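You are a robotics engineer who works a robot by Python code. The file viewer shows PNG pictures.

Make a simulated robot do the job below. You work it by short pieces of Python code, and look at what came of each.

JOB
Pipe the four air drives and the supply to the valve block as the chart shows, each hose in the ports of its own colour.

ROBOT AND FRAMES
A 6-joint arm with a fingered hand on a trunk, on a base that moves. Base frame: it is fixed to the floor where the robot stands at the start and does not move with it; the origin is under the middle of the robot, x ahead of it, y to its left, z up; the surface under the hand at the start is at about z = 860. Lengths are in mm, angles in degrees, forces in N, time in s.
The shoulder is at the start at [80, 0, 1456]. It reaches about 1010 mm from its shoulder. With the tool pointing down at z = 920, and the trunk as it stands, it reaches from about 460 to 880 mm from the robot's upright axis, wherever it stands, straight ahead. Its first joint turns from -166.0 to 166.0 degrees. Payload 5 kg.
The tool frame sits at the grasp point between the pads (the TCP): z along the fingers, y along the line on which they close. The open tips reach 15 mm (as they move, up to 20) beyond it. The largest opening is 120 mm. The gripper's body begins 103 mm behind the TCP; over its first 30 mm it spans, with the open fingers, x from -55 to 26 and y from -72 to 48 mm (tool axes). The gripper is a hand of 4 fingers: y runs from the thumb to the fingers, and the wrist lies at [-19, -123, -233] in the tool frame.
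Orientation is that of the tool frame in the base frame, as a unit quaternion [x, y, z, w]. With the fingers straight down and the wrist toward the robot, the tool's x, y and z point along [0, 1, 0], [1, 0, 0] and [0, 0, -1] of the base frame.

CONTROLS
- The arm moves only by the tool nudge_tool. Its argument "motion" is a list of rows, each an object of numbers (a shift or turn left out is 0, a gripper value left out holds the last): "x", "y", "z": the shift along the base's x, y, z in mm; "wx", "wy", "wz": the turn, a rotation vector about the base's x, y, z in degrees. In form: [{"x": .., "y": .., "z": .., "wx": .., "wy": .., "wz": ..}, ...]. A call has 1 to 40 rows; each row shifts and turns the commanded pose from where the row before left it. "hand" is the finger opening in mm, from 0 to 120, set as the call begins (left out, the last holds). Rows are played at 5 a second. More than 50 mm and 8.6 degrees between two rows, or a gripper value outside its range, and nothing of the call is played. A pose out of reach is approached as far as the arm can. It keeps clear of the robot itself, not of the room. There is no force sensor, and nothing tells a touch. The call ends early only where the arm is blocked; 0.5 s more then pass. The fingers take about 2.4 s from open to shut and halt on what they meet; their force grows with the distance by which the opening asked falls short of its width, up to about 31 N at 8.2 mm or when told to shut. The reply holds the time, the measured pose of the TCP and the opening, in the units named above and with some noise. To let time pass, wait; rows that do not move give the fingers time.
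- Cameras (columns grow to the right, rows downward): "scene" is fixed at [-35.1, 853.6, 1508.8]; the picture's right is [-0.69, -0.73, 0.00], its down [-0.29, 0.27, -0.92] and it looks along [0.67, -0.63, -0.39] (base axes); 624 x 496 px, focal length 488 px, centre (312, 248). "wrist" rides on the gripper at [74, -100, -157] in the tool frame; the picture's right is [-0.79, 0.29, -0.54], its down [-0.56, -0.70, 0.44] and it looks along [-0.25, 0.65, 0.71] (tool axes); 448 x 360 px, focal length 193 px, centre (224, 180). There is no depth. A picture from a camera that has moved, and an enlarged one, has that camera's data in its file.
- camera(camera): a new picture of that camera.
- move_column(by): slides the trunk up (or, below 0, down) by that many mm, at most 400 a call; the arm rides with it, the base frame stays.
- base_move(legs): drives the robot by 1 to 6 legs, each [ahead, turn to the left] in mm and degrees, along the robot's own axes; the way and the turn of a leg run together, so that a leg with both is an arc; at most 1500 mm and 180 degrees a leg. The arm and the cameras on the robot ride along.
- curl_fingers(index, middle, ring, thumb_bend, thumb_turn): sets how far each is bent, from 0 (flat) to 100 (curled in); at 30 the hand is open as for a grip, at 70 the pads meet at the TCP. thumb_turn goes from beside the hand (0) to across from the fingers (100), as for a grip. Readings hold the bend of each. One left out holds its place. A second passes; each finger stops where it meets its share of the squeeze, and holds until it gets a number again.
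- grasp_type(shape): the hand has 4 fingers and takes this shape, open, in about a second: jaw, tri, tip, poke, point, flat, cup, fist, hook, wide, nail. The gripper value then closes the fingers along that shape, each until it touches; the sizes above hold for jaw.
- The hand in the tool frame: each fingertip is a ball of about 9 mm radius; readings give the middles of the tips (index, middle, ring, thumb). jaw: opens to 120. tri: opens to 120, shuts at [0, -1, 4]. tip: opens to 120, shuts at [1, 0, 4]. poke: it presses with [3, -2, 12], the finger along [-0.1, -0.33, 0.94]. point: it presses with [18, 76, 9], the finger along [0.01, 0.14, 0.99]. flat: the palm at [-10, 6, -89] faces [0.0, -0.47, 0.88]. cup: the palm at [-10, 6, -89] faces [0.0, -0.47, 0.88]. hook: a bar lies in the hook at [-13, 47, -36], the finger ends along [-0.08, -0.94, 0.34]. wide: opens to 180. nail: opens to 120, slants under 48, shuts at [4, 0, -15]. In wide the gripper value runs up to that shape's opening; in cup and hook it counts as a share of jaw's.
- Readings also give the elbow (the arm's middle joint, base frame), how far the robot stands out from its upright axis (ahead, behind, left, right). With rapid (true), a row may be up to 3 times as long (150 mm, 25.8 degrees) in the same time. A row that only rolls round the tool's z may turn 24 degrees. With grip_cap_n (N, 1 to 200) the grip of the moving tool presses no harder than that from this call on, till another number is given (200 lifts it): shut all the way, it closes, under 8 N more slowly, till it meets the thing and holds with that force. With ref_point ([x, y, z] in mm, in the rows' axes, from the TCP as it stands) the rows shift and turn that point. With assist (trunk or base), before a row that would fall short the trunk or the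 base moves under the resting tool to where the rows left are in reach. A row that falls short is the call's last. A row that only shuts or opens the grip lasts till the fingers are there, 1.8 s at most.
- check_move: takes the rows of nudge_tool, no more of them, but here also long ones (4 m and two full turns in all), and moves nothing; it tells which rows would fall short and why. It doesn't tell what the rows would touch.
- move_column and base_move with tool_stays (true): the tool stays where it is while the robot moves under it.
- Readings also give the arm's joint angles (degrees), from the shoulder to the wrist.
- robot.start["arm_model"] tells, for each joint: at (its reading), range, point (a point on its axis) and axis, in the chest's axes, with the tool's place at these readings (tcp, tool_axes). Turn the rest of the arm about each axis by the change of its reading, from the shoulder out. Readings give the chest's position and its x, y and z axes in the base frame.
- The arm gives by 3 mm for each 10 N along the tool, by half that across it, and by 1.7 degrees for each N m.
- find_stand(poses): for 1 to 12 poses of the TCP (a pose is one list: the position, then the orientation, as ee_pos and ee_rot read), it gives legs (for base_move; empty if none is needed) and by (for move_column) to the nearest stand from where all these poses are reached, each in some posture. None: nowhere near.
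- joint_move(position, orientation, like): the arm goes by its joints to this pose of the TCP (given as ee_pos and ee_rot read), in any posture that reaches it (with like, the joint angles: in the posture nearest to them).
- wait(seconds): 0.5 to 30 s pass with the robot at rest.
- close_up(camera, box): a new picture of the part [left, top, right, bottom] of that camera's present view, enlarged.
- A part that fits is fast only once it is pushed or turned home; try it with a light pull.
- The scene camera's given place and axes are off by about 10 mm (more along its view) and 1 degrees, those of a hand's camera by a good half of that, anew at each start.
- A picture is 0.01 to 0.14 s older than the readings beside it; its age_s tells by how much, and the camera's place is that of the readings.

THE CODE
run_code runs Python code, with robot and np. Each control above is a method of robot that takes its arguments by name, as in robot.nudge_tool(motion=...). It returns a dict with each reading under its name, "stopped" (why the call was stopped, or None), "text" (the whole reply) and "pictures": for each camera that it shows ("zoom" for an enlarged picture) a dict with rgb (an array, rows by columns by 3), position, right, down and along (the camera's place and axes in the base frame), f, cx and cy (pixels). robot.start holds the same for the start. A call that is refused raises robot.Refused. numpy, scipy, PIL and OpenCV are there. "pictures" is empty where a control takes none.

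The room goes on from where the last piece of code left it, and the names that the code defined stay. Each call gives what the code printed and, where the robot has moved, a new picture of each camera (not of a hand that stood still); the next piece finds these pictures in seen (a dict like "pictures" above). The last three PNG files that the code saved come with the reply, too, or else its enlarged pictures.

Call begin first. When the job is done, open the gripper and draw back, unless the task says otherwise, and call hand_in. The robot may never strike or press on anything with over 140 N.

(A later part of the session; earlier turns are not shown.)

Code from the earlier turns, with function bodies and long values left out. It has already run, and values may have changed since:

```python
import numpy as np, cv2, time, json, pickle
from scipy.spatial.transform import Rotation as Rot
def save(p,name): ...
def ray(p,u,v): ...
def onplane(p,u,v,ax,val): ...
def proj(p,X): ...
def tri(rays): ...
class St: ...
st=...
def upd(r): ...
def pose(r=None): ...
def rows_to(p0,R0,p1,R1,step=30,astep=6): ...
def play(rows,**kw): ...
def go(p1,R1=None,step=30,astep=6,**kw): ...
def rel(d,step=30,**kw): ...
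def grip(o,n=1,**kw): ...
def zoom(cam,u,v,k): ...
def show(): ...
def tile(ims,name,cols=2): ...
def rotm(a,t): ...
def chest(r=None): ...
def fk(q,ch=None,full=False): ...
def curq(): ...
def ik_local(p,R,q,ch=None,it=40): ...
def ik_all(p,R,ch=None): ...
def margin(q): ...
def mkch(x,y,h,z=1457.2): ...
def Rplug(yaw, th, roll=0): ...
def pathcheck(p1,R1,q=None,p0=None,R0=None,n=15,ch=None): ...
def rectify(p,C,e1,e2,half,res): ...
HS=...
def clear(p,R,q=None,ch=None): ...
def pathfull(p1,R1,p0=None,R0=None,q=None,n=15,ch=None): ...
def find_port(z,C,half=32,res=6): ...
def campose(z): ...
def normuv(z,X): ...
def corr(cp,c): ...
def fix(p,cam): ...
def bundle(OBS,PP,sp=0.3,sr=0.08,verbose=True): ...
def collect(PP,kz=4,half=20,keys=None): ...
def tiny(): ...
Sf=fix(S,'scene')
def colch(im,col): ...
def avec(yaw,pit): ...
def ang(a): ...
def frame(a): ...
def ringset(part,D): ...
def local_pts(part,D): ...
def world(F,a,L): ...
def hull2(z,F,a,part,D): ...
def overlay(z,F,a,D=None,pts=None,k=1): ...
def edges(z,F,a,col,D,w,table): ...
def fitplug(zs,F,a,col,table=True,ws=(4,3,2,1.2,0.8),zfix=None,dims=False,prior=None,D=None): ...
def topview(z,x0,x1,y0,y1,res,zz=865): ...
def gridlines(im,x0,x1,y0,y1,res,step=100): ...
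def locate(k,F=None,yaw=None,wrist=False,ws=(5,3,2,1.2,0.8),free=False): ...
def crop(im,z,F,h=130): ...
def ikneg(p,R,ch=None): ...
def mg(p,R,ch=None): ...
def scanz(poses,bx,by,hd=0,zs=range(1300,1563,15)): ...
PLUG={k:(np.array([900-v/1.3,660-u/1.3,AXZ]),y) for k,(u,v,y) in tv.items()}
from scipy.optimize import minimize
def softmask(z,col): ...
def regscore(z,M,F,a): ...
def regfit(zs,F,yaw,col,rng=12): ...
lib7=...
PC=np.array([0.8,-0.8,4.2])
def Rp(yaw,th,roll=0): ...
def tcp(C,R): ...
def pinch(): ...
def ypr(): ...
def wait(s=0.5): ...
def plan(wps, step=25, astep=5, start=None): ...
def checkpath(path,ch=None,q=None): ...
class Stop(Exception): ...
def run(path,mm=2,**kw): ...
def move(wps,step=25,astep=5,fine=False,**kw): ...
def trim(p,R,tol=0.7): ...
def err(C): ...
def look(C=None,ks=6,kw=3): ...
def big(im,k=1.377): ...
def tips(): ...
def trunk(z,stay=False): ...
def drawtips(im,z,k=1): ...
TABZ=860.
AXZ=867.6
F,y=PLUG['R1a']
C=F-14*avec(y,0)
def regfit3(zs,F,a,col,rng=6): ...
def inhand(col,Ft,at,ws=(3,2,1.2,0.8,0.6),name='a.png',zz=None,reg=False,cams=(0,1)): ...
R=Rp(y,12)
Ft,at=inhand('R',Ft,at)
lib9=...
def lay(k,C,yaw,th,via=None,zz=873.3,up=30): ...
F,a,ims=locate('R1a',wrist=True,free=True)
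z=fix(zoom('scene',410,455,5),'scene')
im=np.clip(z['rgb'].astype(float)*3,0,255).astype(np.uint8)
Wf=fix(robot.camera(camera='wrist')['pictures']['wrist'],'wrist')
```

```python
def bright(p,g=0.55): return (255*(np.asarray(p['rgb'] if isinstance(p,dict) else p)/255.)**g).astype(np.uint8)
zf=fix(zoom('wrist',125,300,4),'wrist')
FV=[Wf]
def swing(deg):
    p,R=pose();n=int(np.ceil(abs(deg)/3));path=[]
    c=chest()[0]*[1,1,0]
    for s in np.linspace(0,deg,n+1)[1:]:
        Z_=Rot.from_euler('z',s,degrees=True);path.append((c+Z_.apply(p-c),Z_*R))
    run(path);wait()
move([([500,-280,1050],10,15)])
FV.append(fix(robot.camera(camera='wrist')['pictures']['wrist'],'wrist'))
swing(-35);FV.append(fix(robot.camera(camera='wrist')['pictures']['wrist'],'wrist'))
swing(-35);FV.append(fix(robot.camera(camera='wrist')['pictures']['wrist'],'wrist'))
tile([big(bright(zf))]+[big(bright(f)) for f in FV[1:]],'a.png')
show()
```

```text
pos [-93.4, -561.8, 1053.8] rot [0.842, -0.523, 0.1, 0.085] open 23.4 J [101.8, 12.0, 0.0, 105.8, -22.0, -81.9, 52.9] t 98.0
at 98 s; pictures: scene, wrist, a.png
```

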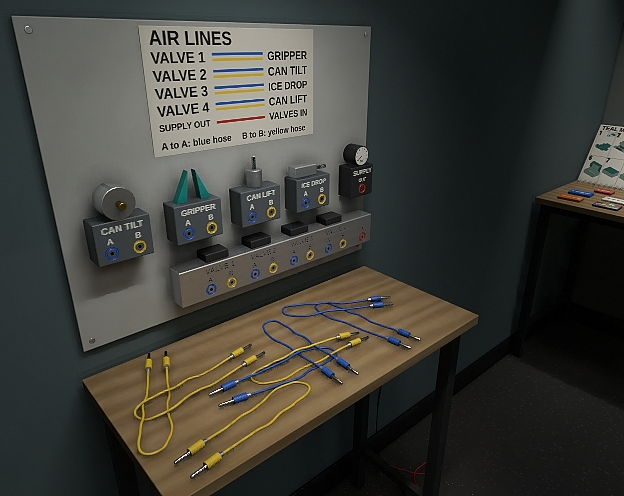

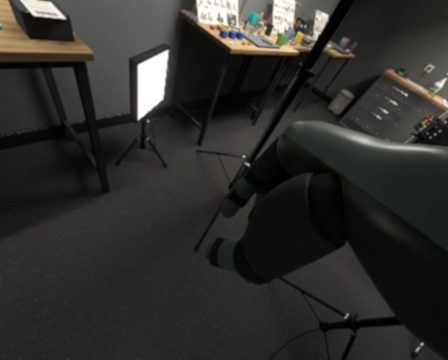

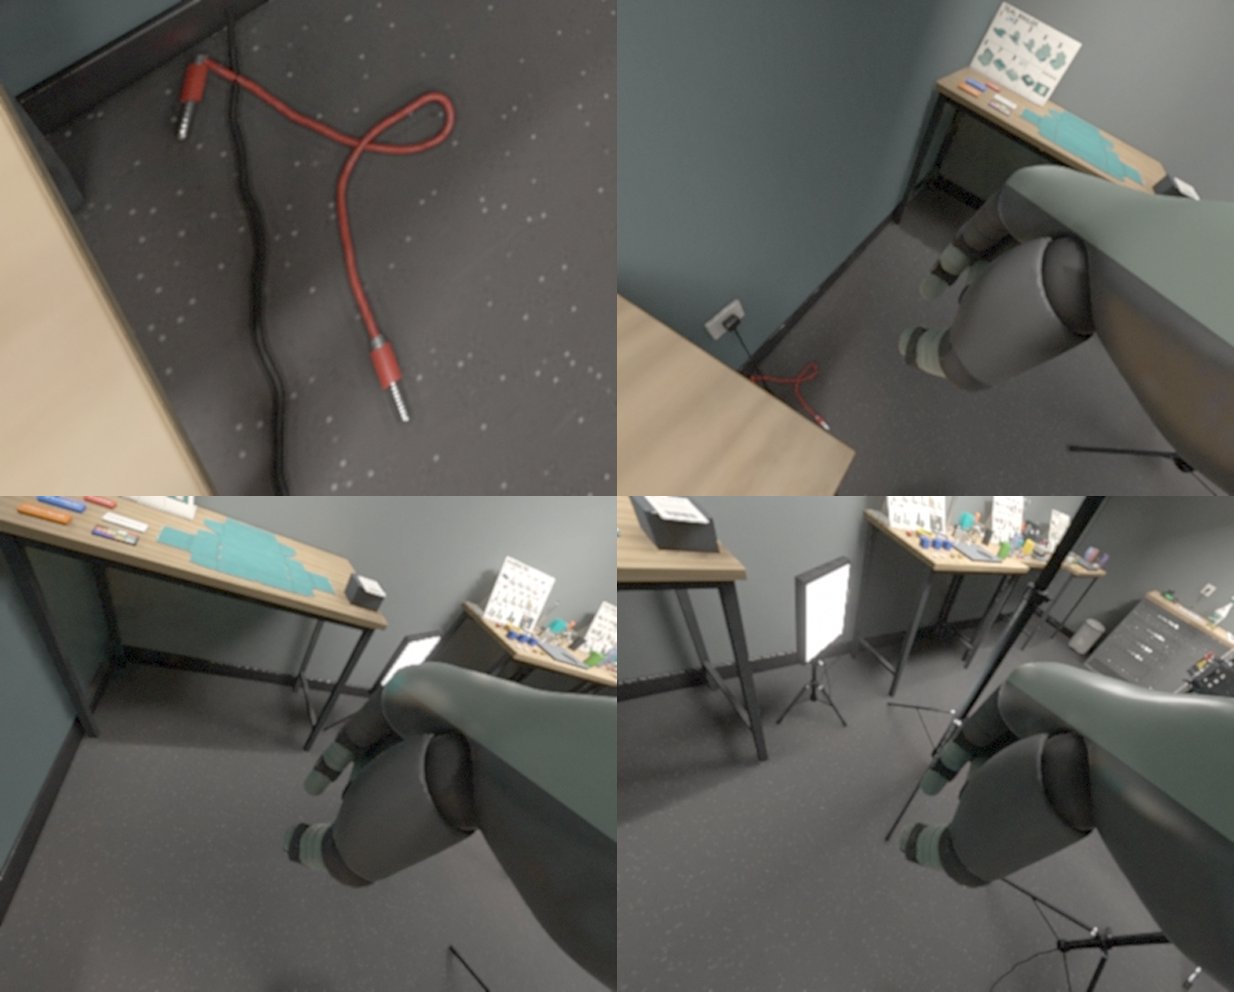

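```python
for n,f,uv,h in [('foot',FV[3],(196,250),0),('foot',FV[3],(197,151),0),('hub1',FV[3],(247,163),300),('foot2',FV[3],(281,279),0),('hub2',FV[3],(352,322),300),('foot',FV[1],(329,326),0),('hub',FV[1],(412,337),300),('foot',FV[2],(328,328),0),('far table leg',FV[2],(223,184),0),('far leg',FV[2],(68,175),0)]:
    print(n,onplane(f,*uv,2,h))
k=1/1.377
for n,uv,h in [('p2 F',(392,386),7),('p2 tip',(405,419),7),('p2 back',(381,349),7),('p1 F',(191,99),7),('p1 tip',(183,136),7),('cord',(280,400),3),('cord',(255,300),3),('skirting',(150,88),0),('leg',(82,205),0)]:
    print(n,onplane(zf,uv[0]*k,uv[1]*k,2,h))
print('front leg foot',onplane(Sf,432,495,1,-170), 'back leg',onplane(Sf,358,487,2,0))
swing(70);show()
tiny()
```

```text
foot [-469.2 -685.     0. ]
foot [-1074.2 -1364.1     0. ]
hub1 [-1071.6  -889.2   300. ]
foot2 [-784.4 -171.6    0. ]
hub2 [-718.8  116.6  300. ]
foot [-471.8 -686.6    0. ]
hub [-720.8 -735.1  300. ]
foot [-752.3 -285.4    0. ]
far table leg [ -270.5 -1363.6     0. ]
far leg [  807.5 -1383.6     0. ]
p2 F [ 547.8 -302.     7. ]
p2 tip [ 522.3 -297.7    7. ]
p2 back [ 575.1 -308.9    7. ]
p1 F [ 836.4 -291.6    7. ]
p1 tip [ 813.8 -274.     7. ]
cord [ 598.5 -239.1    3. ]
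cord [ 670.5 -257.9    3. ]
skirting [ 865.8 -272.6    0. ]
leg [ 815.5 -198.2    0. ]
front leg foot [ 524.  -170.   222.5] back leg [ 823.3 -176.4    0. ]
pos [499.5, -281.6, 1055.0] rot [0.99, 0.054, 0.13, 0.013] open 23.4 J [25.9, 1.9, 0.0, 119.0, -25.4, -86.9, 56.4] t 103.8
at 104 s; pictures: scene, wrist, t.png
```

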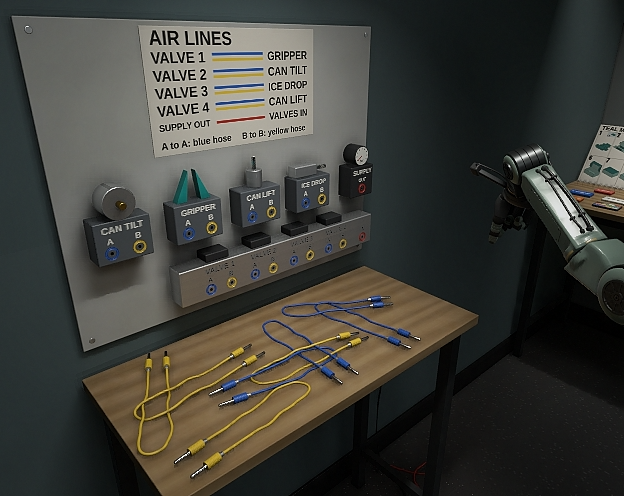

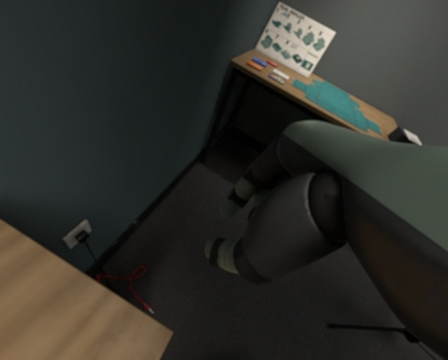

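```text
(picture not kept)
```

```python
def clear(p,R,q=None,ch=None):
    P=np.array(p)+R.apply(HS[:,:3]);r=HS[:,3]
    if q is not None:
        _,_,pts,_=fk(q,ch,True)
        A=np.array([pts[2]+(pts[4]-pts[2])*s for s in np.linspace(0,1,5)]+[pts[1]+(pts[2]-pts[1])*s for s in np.linspace(0,1,4)])
        P=np.vstack([P,A]);r=np.r_[r,[70]*9]
    d=np.stack([475+0.031*P[:,1]-P[:,0],-210-P[:,1],P[:,1]-640,P[:,2]-TABZ],1)
    dist=np.where((d>0).any(1),np.linalg.norm(np.clip(d,0,None),axis=1),d.max(1))-r
    return float(min(dist.min(),(P[:,2]-r).min())), float(np.min(836.9+0.0307*P[:,1]-P[:,0]-r))
Cf=np.array([562,-305,12.])
for th in (20,35): print(th,[(z,int(mg(tcp(Cf,Rp(168,th)),Rp(168,th),mkch(113,-640,37,z))),int(mg(tcp(Cf+[0,-60,100],Rp(168,th)),Rp(168,th),mkch(113,-640,37,z)))) for z in (725,760,800,840,880)])
r=upd(robot.base_move(legs=[[0,-80]],tool_stays=True));print(r['text'])
r=upd(robot.base_move(legs=[[650,0]]));show();print(r['robot x, y, heading'])
tiny()
```

```text
20 [(725, 41, 22), (760, 46, 26), (800, 28, 32), (840, -99, 37), (880, -99, 44)]
35 [(725, 31, 17), (760, -99, 21), (800, -99, 27), (840, -99, 28), (880, -99, -99)]
t: 115.6
ee_pos: [498.6, -283.4, 1055.1]
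ee_rot: [0.99, 0.051, 0.131, 0.013]
opening: 23.4
shape: tip
bend: [61.0, 93.0, 95.0, 62.0, 100.0]
fingertips: [[0.8, 20.9, 4.3], [-12.3, -4.0, -55.4], [-32.7, -8.5, -66.0], [-0.5, -22.8, 3.3]]
joint angles: [-68.4, 6.9, 0.0, 112.8, -32.8, -92.1, 67.9]
elbow: [99.8, -97.2, 1132.4]
trunk travel left (down, up): [-814.0, 26.0]
robot x, y, heading: [-4.3, -0.3, -80.3]
stands out: [417.0, 296.0, 495.0, 338.0]
chest position: [0.7, 0.5, 1535.0]
chest axes: [[0.171, -0.9853, -0.0001], [0.9853, 0.171, -0.0001], [0.0001, 0.0, 1.0]]
pos [612.5, -920.8, 1054.1] rot [0.99, 0.054, 0.13, 0.012] open 23.4 J [-68.4, 6.9, 0.0, 112.8, -32.8, -92.2, 67.8] t 119.4
[115.6, -635.6, -79.7]
at 119 s; pictures: scene, wrist, t.png
```

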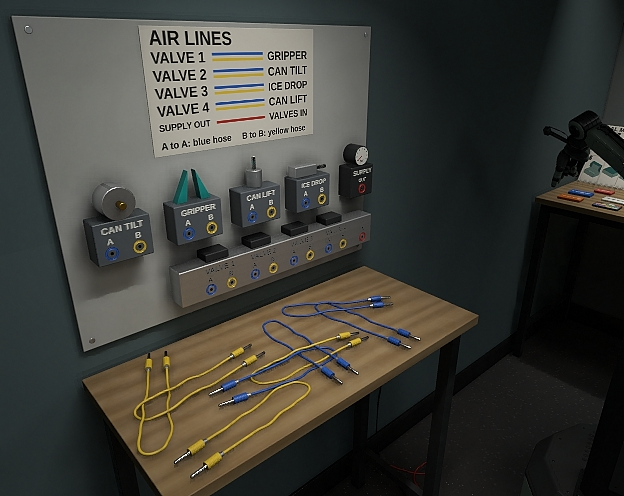

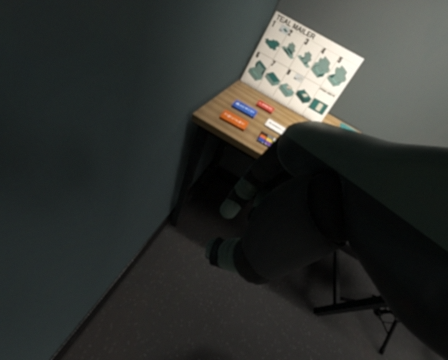

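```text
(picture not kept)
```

```python
lib7=lib7.replace("w=Rc.T@(p+R.apply(WT)-c);q1=-np.degrees(np.arctan2(w[1],w[0]))\n    r=np.hypot(w[0],w[1])-JP[1][0];","w=Rc.T@(p+R.apply(WT)-c);q1=-np.degrees(np.arctan2(w[1],w[0]-JP[1][0]))\n    r=np.hypot(w[0]-JP[1][0],w[1]);")
exec(lib7);open('lib7.py','w').write(lib7)
r=upd(robot.base_move(legs=[[0,110]],tool_stays=True));show();print(r['robot x, y, heading'],r['chest position'],r['stands out'])
wp=[([640,-700,1020],80,20),([600,-470,950],150,25)]
print(checkpath(plan(wp)))
move(wp);err(0)
Wf=fix(robot.camera(camera='wrist')['pictures']['wrist'],'wrist');save(big(bright(Wf),2),'a.png')
c,Rc=chest()
for th in (25,30,35): print(th,[(z,int(mg(tcp(Cf,Rp(168,th)),Rp(168,th),(c*[1,1,0]+[0,0,z],Rc)))) for z in (725,740,760,800)])
```

```text
pos [623.7, -898.0, 1054.4] rot [0.989, 0.076, 0.13, 0.006] open 23.4 J [60.8, 5.9, 0.0, 114.2, -22.4, -84.9, 52.9] t 135.6
[113.6, -640.2, 32.6] [112.4, -638.4, 1535.3] [384.0, 296.0, 338.0, 544.0]
{'m': 18.6, 'j': 4.4, 'cz': 243, 'cx': 118, 'q': array([ 38.5,   9.9,  88.7,  45.2, -96.4, -47.4])}
pinch [ 597.2 -468.8  950.8] err [ 597.2 -468.8  950.8] ypr [150.1  24.9   0. ] chest z 1534.3 J [ 38.3   9.6  89.1  45.2 -96.4 -47.3]
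25 [(725, 39), (740, 42), (760, 39), (800, -99)]
30 [(725, 38), (740, 37), (760, 24), (800, -99)]
35 [(725, 31), (740, -99), (760, -99), (800, -99)]
at 142 s; pictures: scene, wrist, a.png
```

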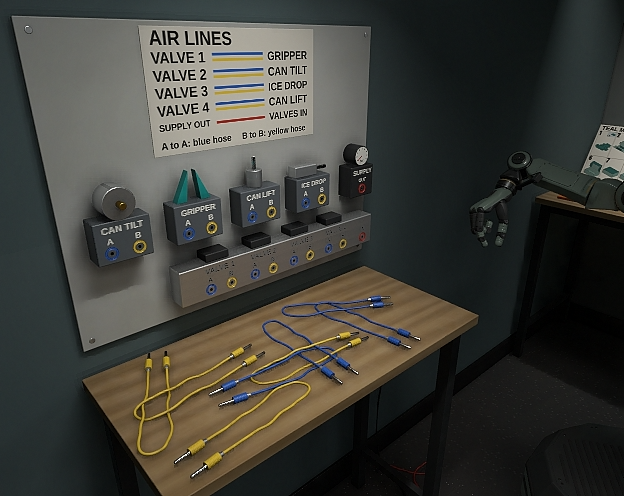

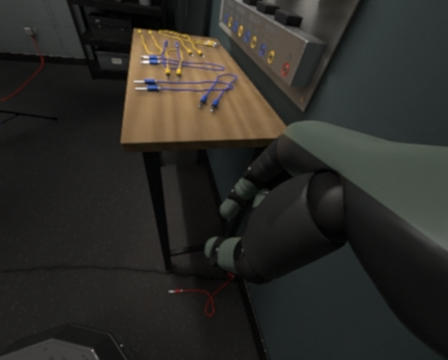

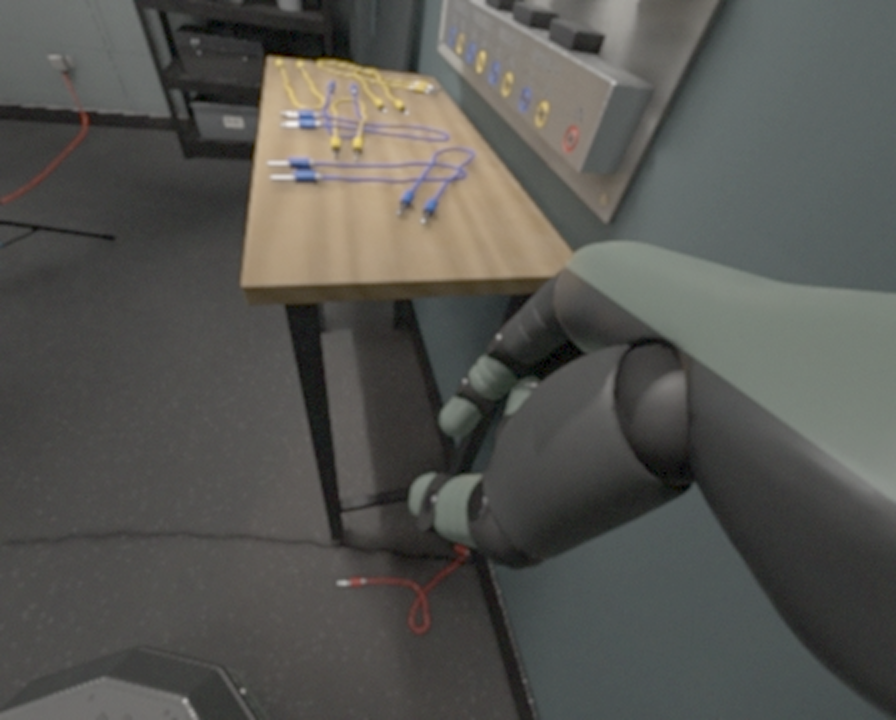

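```python
for d in (-400,-250):
    r=upd(robot.move_column(by=d));print(r['ee_pos'],r['elbow'],r['chest position'],r['stopped'])
wait()
Wf=fix(robot.camera(camera='wrist')['pictures']['wrist'],'wrist')
zf=fix(zoom('wrist',*proj(Wf,[560,-305,7]),3),'wrist');save(big(bright(zf)),'a.png')
path=plan([([562,-330,120],168,30),([562,-305,12],168,30)])
p0,R0=pose();rows=[]
for p,R in path: rows+=rows_to(p0,R0,p,R,45,8);p0,R0=p,R
print(robot.check_move(motion=[{k:float(v) for k,v in r.items()} for r in rows])['text'])
```

```text
[601.3, -469.3, 554.3] [283.7, -605.4, 741.8] [112.5, -638.6, 1136.3] None
[600.5, -470.4, 303.3] [282.5, -610.2, 490.8] [112.1, -638.2, 887.1] None
would fall short: row 11, 12, 13, 14, 15 (row 11: the arm is stretched; short by 22.0 mm and 0.0 degrees; the last pose is in reach with the trunk moved by -150.0 mm; with assist the robot looks for a place from which the rows are in reach)
fingertips at the last pose, as now bent (base frame): [[567.0, -283.0, 12.0], [600.0, -320.0, 58.0], [621.0, -330.0, 56.0], [556.0, -326.0, 12.0]]
at 152 s; pictures: scene, wrist, a.png
```

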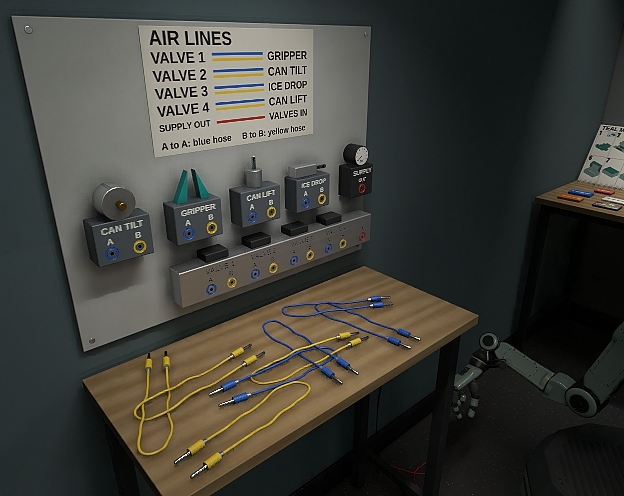

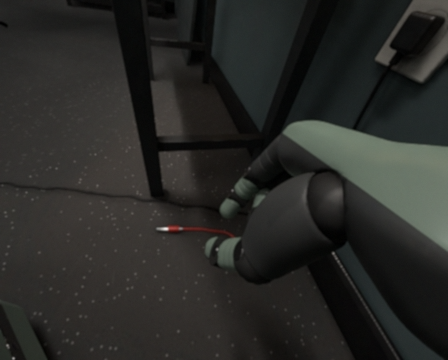

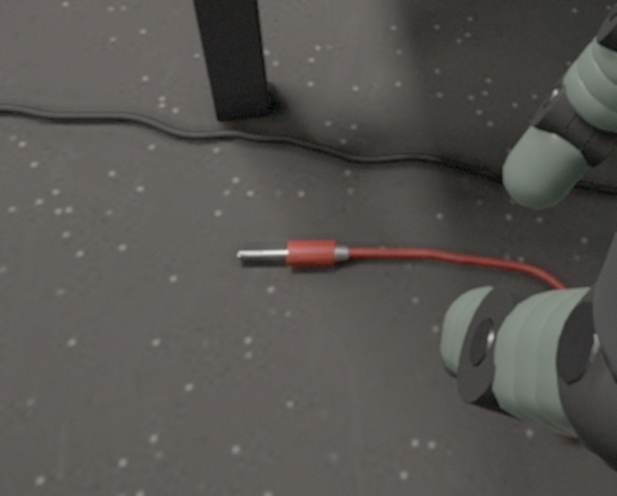

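```python
zf1=zf
r=upd(robot.move_column(by=-152));print(r['ee_pos'],r['elbow'],r['chest position'],r['stopped']);wait()
AXZ=7.3;PLUG['R1a']=(np.array([548,-302,7.3]),168)
move([([600,-345,90],168,30)])
F,a,ims=locate('R1a',wrist='only');z1=None
Wf=fix(robot.camera(camera='wrist')['pictures']['wrist'],'wrist');z1=fix(zoom('wrist',*proj(Wf,F),4),'wrist')
move([([600,-300,45],168,30)])
Wf=fix(robot.camera(camera='wrist')['pictures']['wrist'],'wrist');z2=fix(zoom('wrist',*proj(Wf,F),3),'wrist')
F2,a2,info,pts=fitplug([zf1,z1,z2],F,a,'R',table=False,ws=(2.5,1.5,1,0.6));print(F2,ang(a2),info)
tile([overlay(z1,F2,a2,None,pts[1]),overlay(z2,F2,a2,None,pts[2])],'a.png');show()
```

```text
[599.6, -468.7, 151.6] [285.0, -605.8, 339.3] [112.2, -638.8, 734.0] None
R1a [ 548.8 -306.2    7.4] [169.2  -0.5] {'n': [68], 'N': [69], 'med': [0.11], 'reg': 0.73}
[ 547.6 -302.7    0.2] (np.float64(169.45548413847933), np.float64(-3.3955488351269056)) {'n': [20, 53, 34], 'N': [20, 58, 35], 'med': [0.09, 0.21, 0.11]}
pos [601.5, -302.4, 47.7] rot [0.134, 0.956, 0.046, -0.256] open 23.4 J [18.0, 28.6, 0.0, 40.5, 48.7, -77.6, -64.0] t 158.2
at 158 s; pictures: scene, wrist, a.png
```

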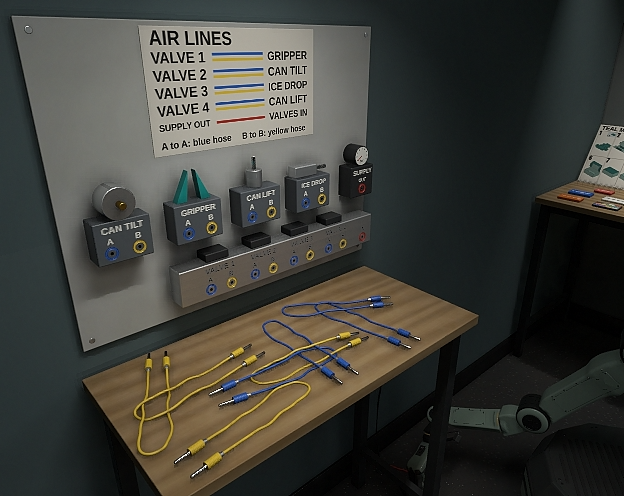

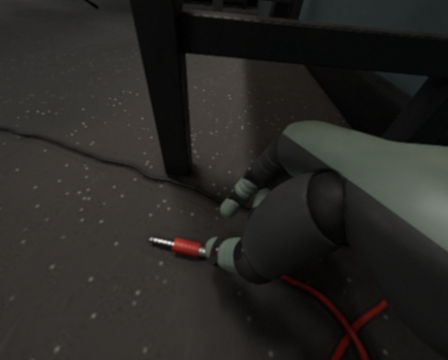

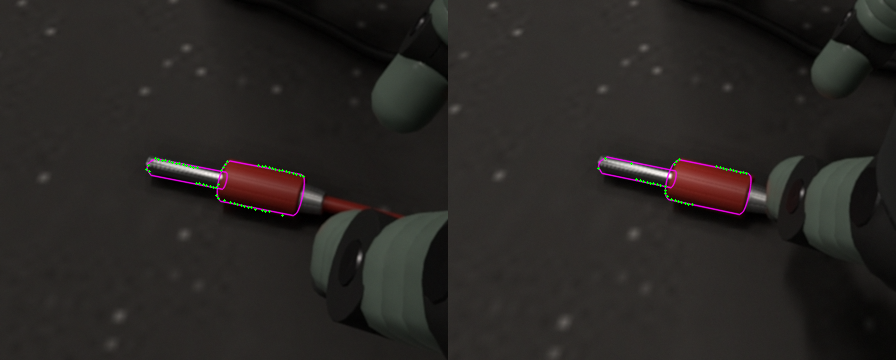

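```python
PC=np.array([0.8,-1.8,4.2])
lib9+=r'''
def pick(k,th,s=16.5,flip=False,zz=None,hover=25,via=None,op=24,cap=31,lift=25,roll=0):
    F,y=PLUG[k];C=F-s*avec(y,0);C[2]=(F[2]-7.3+11.3) if zz is None else zz;yy=y-180 if flip else y
    if abs(st.r['opening']-op)>3: grip(op)
    move((via or [])+[(C+[0,0,hover],yy,th,roll)]);
    move([(C+[0,0,11],yy,th,roll)],step=8)
    d=C-pinch();rel([d[0],d[1],0]);rel([0,0,d[2]],step=4);wait();e=pinch()-C
    R=pose()[1];p=pose()[0];at=R.inv().apply(avec(y,0));Ft=R.inv().apply(F-p)
    grip(0,3,grip_cap_n=cap);wait();print('pick err',e,end=' ');tips()
    rel([0,0,lift],step=6);wait();tips()
    g=(PC-Ft)@at;Ft=PC-g*at+R.inv().apply([0,0,-4.5])
    return Ft,at
'''
exec(lib9);open('lib9.py','w').write(lib9)
F,a,ims=locate('R1a',wrist='only')
Ft,at=pick('R1a',30)
zs,zw=look();save(big(bright(zw)),'a.png')
```

```text
R1a [ 549.4 -305.8    7.3] [169.2  -0.7] {'n': [75], 'N': [75], 'med': [0.11], 'reg': 0.73}
pick err [ 0.8 -0.8  1. ] open 2.7 idx [2.0, 11.4, 4.9] thumb [3.3, -13.4, 4.1]
open 2.9 idx [1.8, 11.6, 4.9] thumb [1.4, -13.4, 3.8]
at 167 s; pictures: scene, wrist, a.png
```

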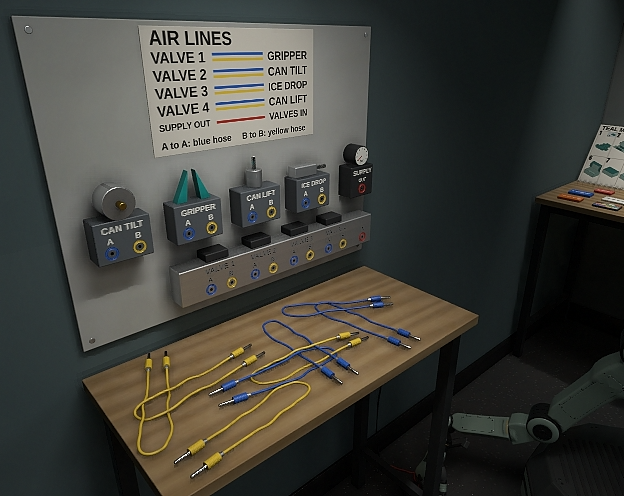

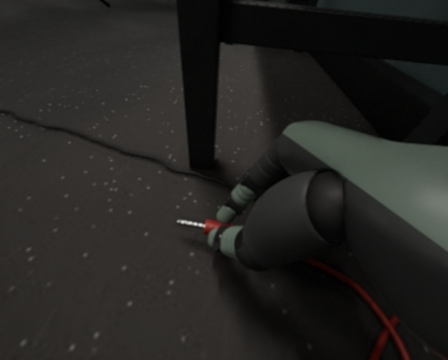

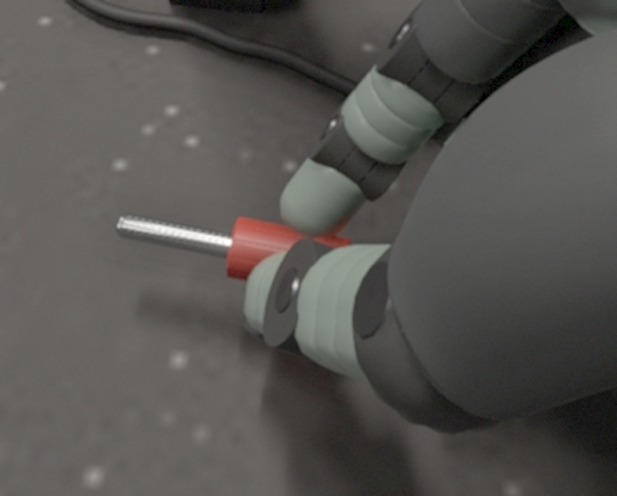

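```python
AXZ=867.6
move([([590,-340,100],160,30),([620,-440,200],140,30)],step=12,astep=3)
ims=[big(bright(look()[1]))]
r=upd(robot.move_column(by=300));wait();tips()
ims+=[big(bright(robot.camera(camera='wrist')['pictures']['wrist']))]
r=upd(robot.move_column(by=300));wait(1);tips();show()
ims+=[big(bright(look()[1]))]
ims+=[bright(zoom('scene',*proj(Sf,pinch()+[0,0,-250]),2))]
tile(ims,'a.png')
```

```text
open 3.7 idx [5.2, 9.9, 4.8] thumb [2.6, -13.6, 3.5]
open 0.0 idx [3.9, 4.8, 5.1] thumb [-1.0, -9.1, 5.0]
pos [621.1, -441.9, 802.9] rot [0.36, 0.897, 0.105, -0.234] open 0.0 J [36.4, 10.5, 0.0, 95.4, 46.7, -95.4, -30.7] t 182.8
at 183 s; pictures: scene, wrist, a.png
```

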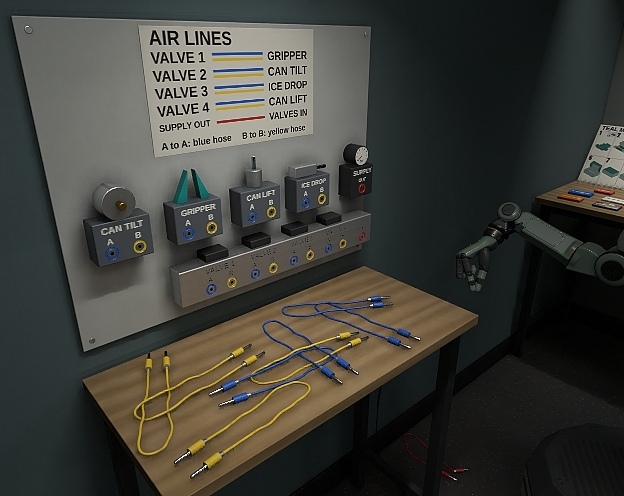

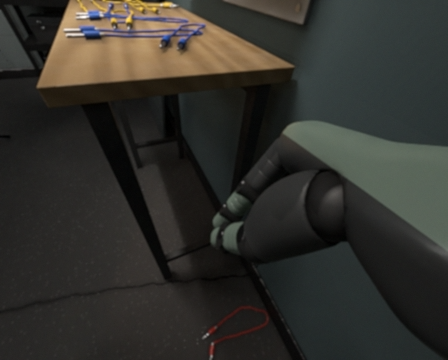

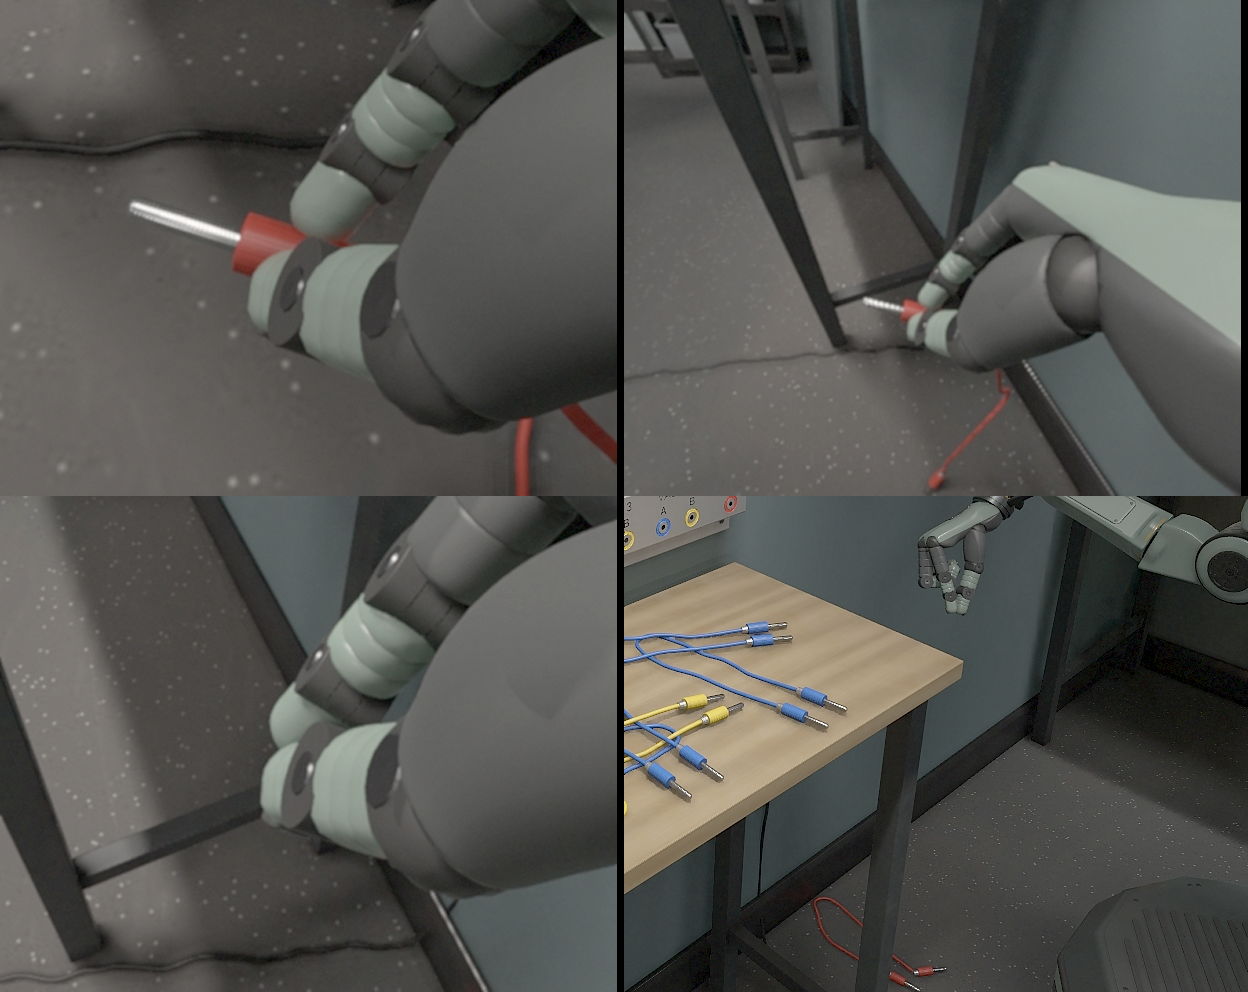

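```python
Wf=fix(robot.camera(camera='wrist')['pictures']['wrist'],'wrist')
print([onplane(Wf,*uv,2,7) for uv in [(203,337),(213,328),(210,359),(213,345)]])
move([([600,-440,950],130,0)])
ims=[]
for sh in ('tip','nail'):
    upd(robot.grasp_type(shape=sh));grip(15,2);wait();tips()
    z=fix(zoom('scene',*proj(Sf,pinch()+[0,0,20]),12),'scene');ims.append(drawtips(bright(z,0.5),z))
    z=look(None,6,6)[1];ims.append(drawtips(big(bright(z,0.5)),z,1.377))
tile(ims,'a.png')
```

```text
[array([ 589.9, -457. ,    7. ]), array([ 636., -449.,    7.]), array([ 588.5, -526.1,    7. ]), array([ 614.5, -495.7,    7. ])]
open 12.7 idx [2.1, 17.0, 4.5] thumb [0.4, -18.5, 3.8]
open 14.3 idx [5.4, 16.6, -14.4] thumb [3.1, -17.8, -15.6]
at 196 s; pictures: scene, wrist, a.png
```

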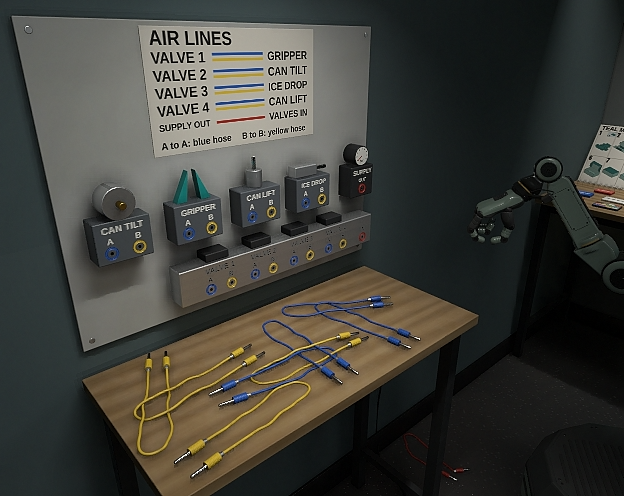

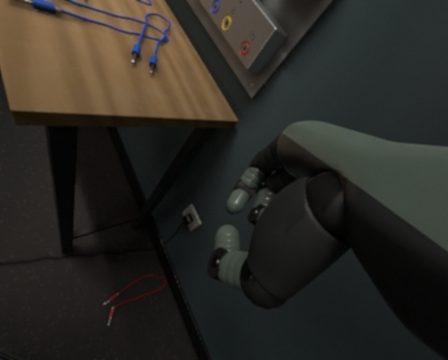

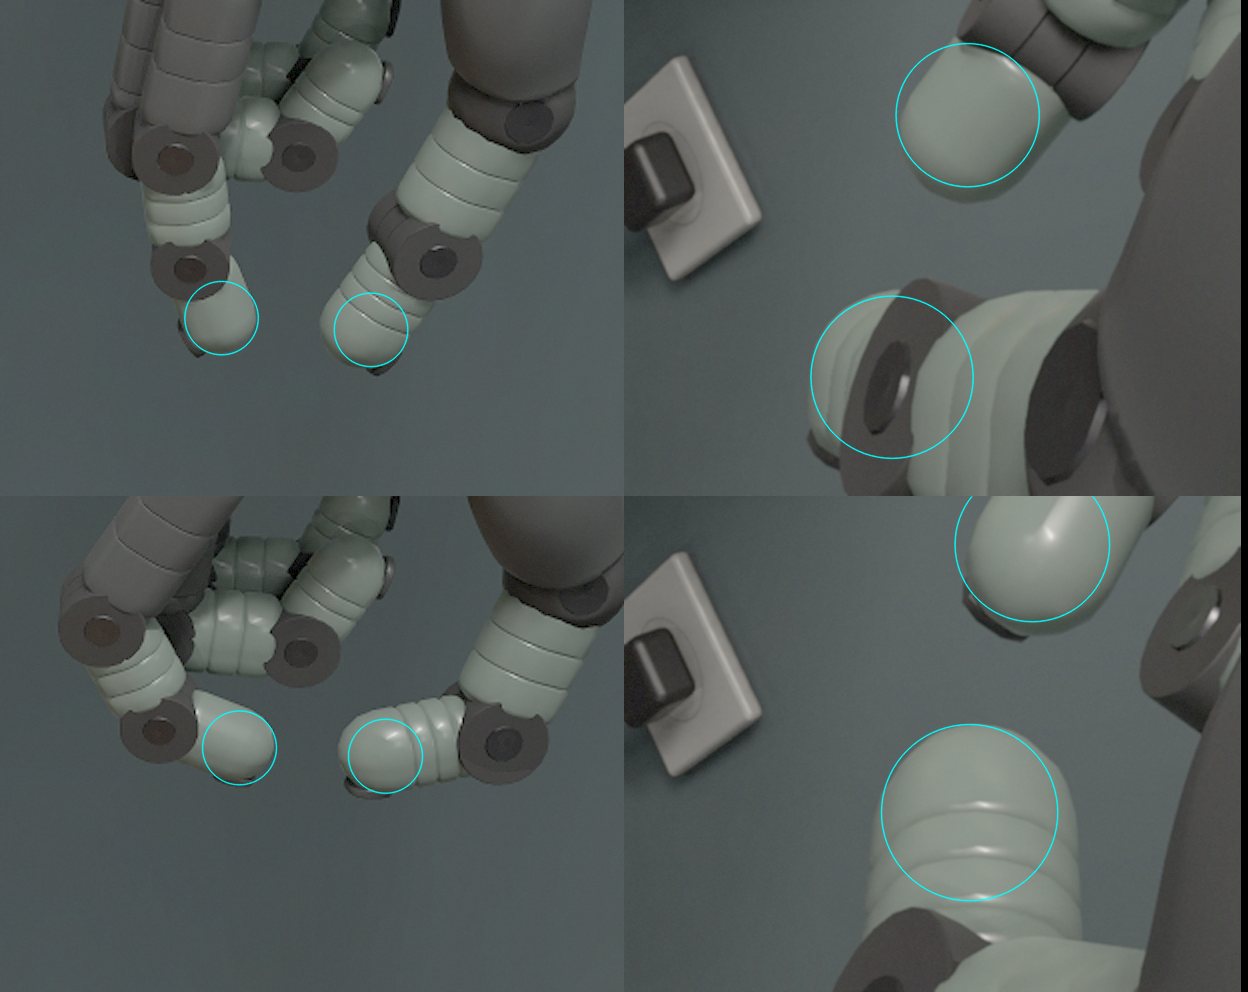

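```python
upd(robot.grasp_type(shape='tip'));grip(24)
move([([640,-520,950],150,15)])
for d in (-400,735-st.r['chest position'][2]+400):
    r=upd(robot.move_column(by=float(d)));print(r['ee_pos'],r['elbow'],r['chest position'],r['stopped'])
wait();AXZ=7.3
Wf=fix(robot.camera(camera='wrist')['pictures']['wrist'],'wrist')
def topw(zs,x0,x1,y0,y1,res,zz,g=1):
    out=None
    for z in zs:
        im,m=topview(z,x0,x1,y0,y1,res,zz)
        out=im if out is None else np.where(m[...,None],im,out)
    return gridlines(bright(out,g),x0,x1,y0,y1,res)
save(topw([Wf,fix(zoom('wrist',*proj(Wf,[600,-480,7]),2),'wrist')],480,880,-650,-300,1.6,7,0.55),'a.png')
```

```text
Traceback (most recent call last):
  File "code34", line 3, in <module>
    move([([640,-520,950],150,15)])
    ~~~~^^^^^^^^^^^^^^^^^^^^^^^^^^^
Stop: path not ok {'m': -2.1, 'j': 6.7, 'cz': 233, 'cx': 90, 'q': array([  42.1,   21.7,  110.9,   47.8, -117.1,  -32.3])}
at 200 s; pictures: scene, wrist
```

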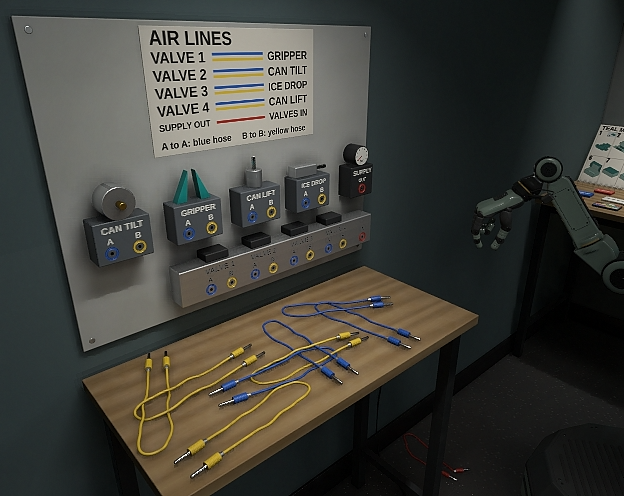

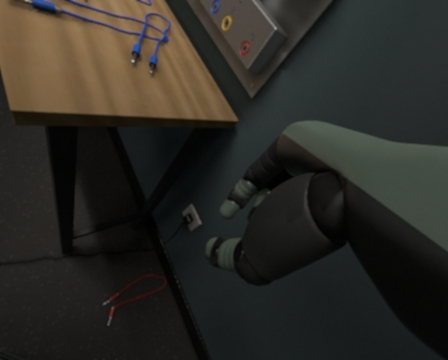

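```python
print(st.r['chest position'])
move([([640,-520,760],130,15)])
for d in (-400,735-st.r['chest position'][2]+400):
    r=upd(robot.move_column(by=float(d)));print(r['ee_pos'],r['elbow'],r['chest position'],r['stopped'])
wait();AXZ=7.3
Wf=fix(robot.camera(camera='wrist')['pictures']['wrist'],'wrist')
def topw(zs,x0,x1,y0,y1,res,zz,g=1):
    out=None
    for z in zs:
        im,m=topview(z,x0,x1,y0,y1,res,zz)
        out=im if out is None else np.where(m[...,None],im,out)
    return gridlines(bright(out,g),x0,x1,y0,y1,res)
save(topw([Wf,fix(zoom('wrist',*proj(Wf,[600,-480,7]),2),'wrist')],480,880,-650,-300,1.6,7,0.55),'a.png')
```

```text
[111.6, -638.4, 1331.7]
[646.0, -523.1, 364.8] [250.1, -608.1, 534.7] [111.1, -637.4, 936.0] None
[645.0, -523.1, 167.3] [250.6, -606.0, 333.7] [112.6, -638.4, 736.5] None
at 211 s; pictures: scene, wrist, a.png
```

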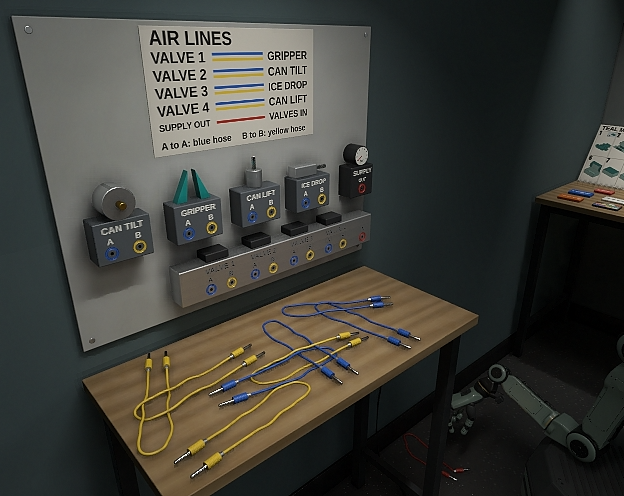

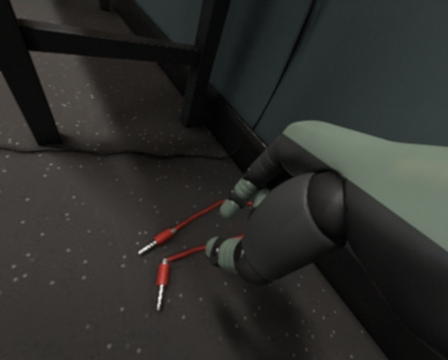

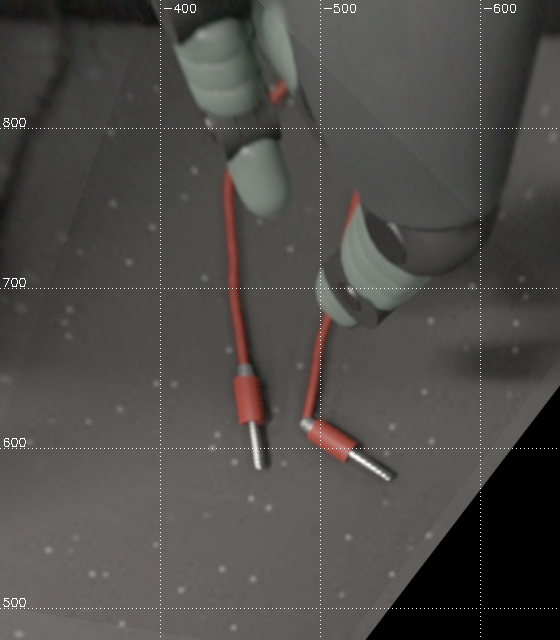

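```python
PLUG['R1a']=(np.array([617,-457,7.3]),187);PLUG['R1b']=(np.array([597,-519,7.3]),-122)
F,a,ims=locate('R1a',wrist='only');locate('R1b',wrist='only')
F,y=PLUG['R1a'];C=F-16*avec(y,0);C[2]=12
for th in (0,10,20,30,35): print(th,int(mg(tcp(C,Rp(y,th)),Rp(y,th))),int(mg(tcp(C+[0,0,40],Rp(y,th)),Rp(y,th))),int(mg(tcp(C,Rp(y-180,th)),Rp(y-180,th))))
tiny()
```

```text
R1a [ 615.3 -458.     7.3] [-171.1    0. ] {'n': [82], 'N': [83], 'med': [0.15], 'reg': 0.88}
R1b [ 596.8 -519.8    7.4] [-123.1   -0.1] {'n': [94], 'N': [99], 'med': [0.14], 'reg': 0.75}
0 32 26 20
10 30 23 24
20 -99 23 29
30 -99 -99 25
35 -99 -99 19
at 211 s; pictures: t.png
```

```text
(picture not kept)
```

```python
lib9+=r'''
def inhand1(col,Ft,at,ws=(3,2,1.2,0.8,0.6),g=0.6):
    p,R=pose();F=p+R.apply(Ft);a=R.apply(at)
    Wf=fix(robot.camera(camera='wrist')['pictures']['wrist'],'wrist');z=fix(zoom('wrist',*proj(Wf,F+a*5),4.5),'wrist')
    Ri=R.inv();sd0=at[1]
    def prior(F,a):
        f=Ri.apply(F-p);t=Ri.apply(a);q=f+((PC-f)@t)*t
        return np.repeat([(q[1]-PC[1])*0.2,(t[1]-sd0)*3],6)
    F,a,info,pts=fitplug([z],F,a,col,table=False,ws=ws,prior=prior)
    Ft=Ri.apply(F-p);at=Ri.apply(a);s=(PC-Ft)@at
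    print('t',st.r['t'],'th %.1f side %.1f'%(np.degrees(np.arctan2(at[2],at[0])),np.degrees(np.arcsin(at[1]))),'s %.1f off'%s,Ft+s*at-PC,info['n'],info['N'],'op',st.r['opening'],st.r['fingertips'][0],st.r['fingertips'][3])
    return Ft,at,overlay(dict(z,rgb=bright(z,g)),F,a,None,pts[0])
'''
exec(lib9);open('lib9.py','w').write(lib9)
YLO=-60
Ft,at=pick('R1a',10,cap=8,zz=9.5,lift=30)
ims=[]
for i in range(4):
    Ft,at,im=inhand1('R',Ft,at);ims.append(im);wait(6)
tile(ims,'a.png')
```

```text
pick err [ 2.6 -1.8  2.7] open 7.2 idx [1.9, 11.1, 5.0] thumb [0.9, -16.0, 4.6]
open 6.1 idx [2.1, 12.9, 4.6] thumb [1.0, -15.3, 3.8]
t 222.3 th 9.8 side -3.8 s -17.6 off [-1.1 -0.2  6.5] [61] [62] op 6.1 [2.1, 12.9, 4.6] [1.0, -15.3, 3.8]
t 228.3 th 8.4 side -4.4 s -17.4 off [-1.  -0.2  6.6] [60] [62] op 6.1 [2.1, 12.9, 4.6] [1.0, -15.3, 3.8]
t 234.3 th 4.5 side -6.4 s -17.2 off [-0.5 -0.1  6.8] [62] [63] op 6.1 [2.1, 12.9, 4.6] [1.0, -15.3, 3.8]
t 240.3 th 3.8 side -6.7 s -17.3 off [-0.5 -0.3  6.6] [59] [60] op 6.1 [2.1, 12.9, 4.6] [1.0, -15.3, 3.8]
at 246 s; pictures: scene, wrist, a.png
```

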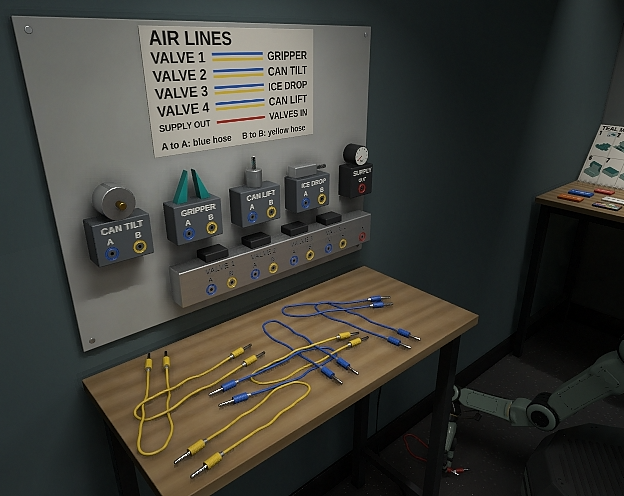

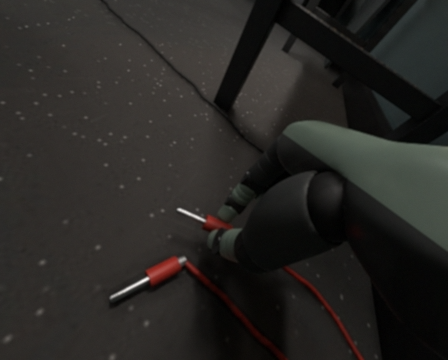

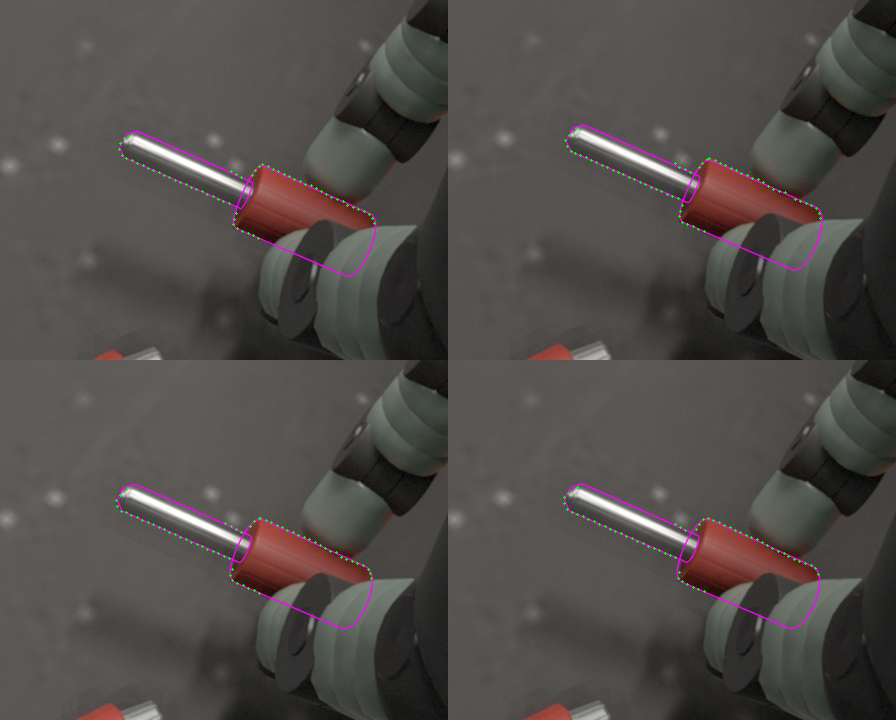

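```python
move([([610,-420,40],150,10),([600,-400,35],115,10)],step=10,astep=4)
Ft2,at2,im=inhand1('R',Ft,at)
lay('R1a',[600,-400],115,10,zz=12.8)
move([([620,-440,70],115,30)])
F,a,ims=locate('R1a',wrist='only');tile([im]+[bright(i) for i in ims],'a.png')
upd(robot.grasp_type(shape='nail'));
for o in (30,24,18,12): grip(o,2);wait();tips()
print(st.r['fingertips'],st.r['bend'])
```

```text
Traceback (most recent call last):
  File "code38", line 2, in <module>
    move([([610,-420,40],150,10),([600,-400,35],115,10)],step=10,astep=4)
    ~~~~^^^^^^^^^^^^^^^^^^^^^^^^^^^^^^^^^^^^^^^^^^^^^^^^^^^^^^^^^^^^^^^^^
Stop: t: 247.5
ee_pos: [624.7, -438.3, 44.2]
ee_rot: [0.099, 0.991, 0.031, -0.084]
opening: 6.1
shape: tip
bend: [66.0, 99.0, 100.0, 68.0, 100.0]
fingertips: [[2.1, 12.9, 4.6], [-11.5, -4.1, -65.4], [-33.1, -6.9, -74.1], [1.0, -15.3, 3.8]]
joint angles: [30.8, 15.6, 0.0, 65.6, 41.0, -82.5, -79.4]
elbow: [327.4, -591.8, 353.0]
out of reach, approached as far as the arm can: row 6 (row 6: the arm would meet the robot's body; short by 3.0 mm and 4.0 degrees)
joints allow a turn about the tool's z of: [0.0, -50.0]
trunk travel left (down, up): [-16.0, 824.0]
robot x, y, heading: [113.6, -640.2, 32.6]
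stands out: [618.0, 296.0, 338.0, 338.0]
chest position: [112.6, -638.3, 736.5]
chest axes: [[0.8428, 0.5382, -0.0001], [-0.5382, 0.8428, 0.0], [0.0001, 0.0, 1.0]]
at 248 s; pictures: scene, wrist
```

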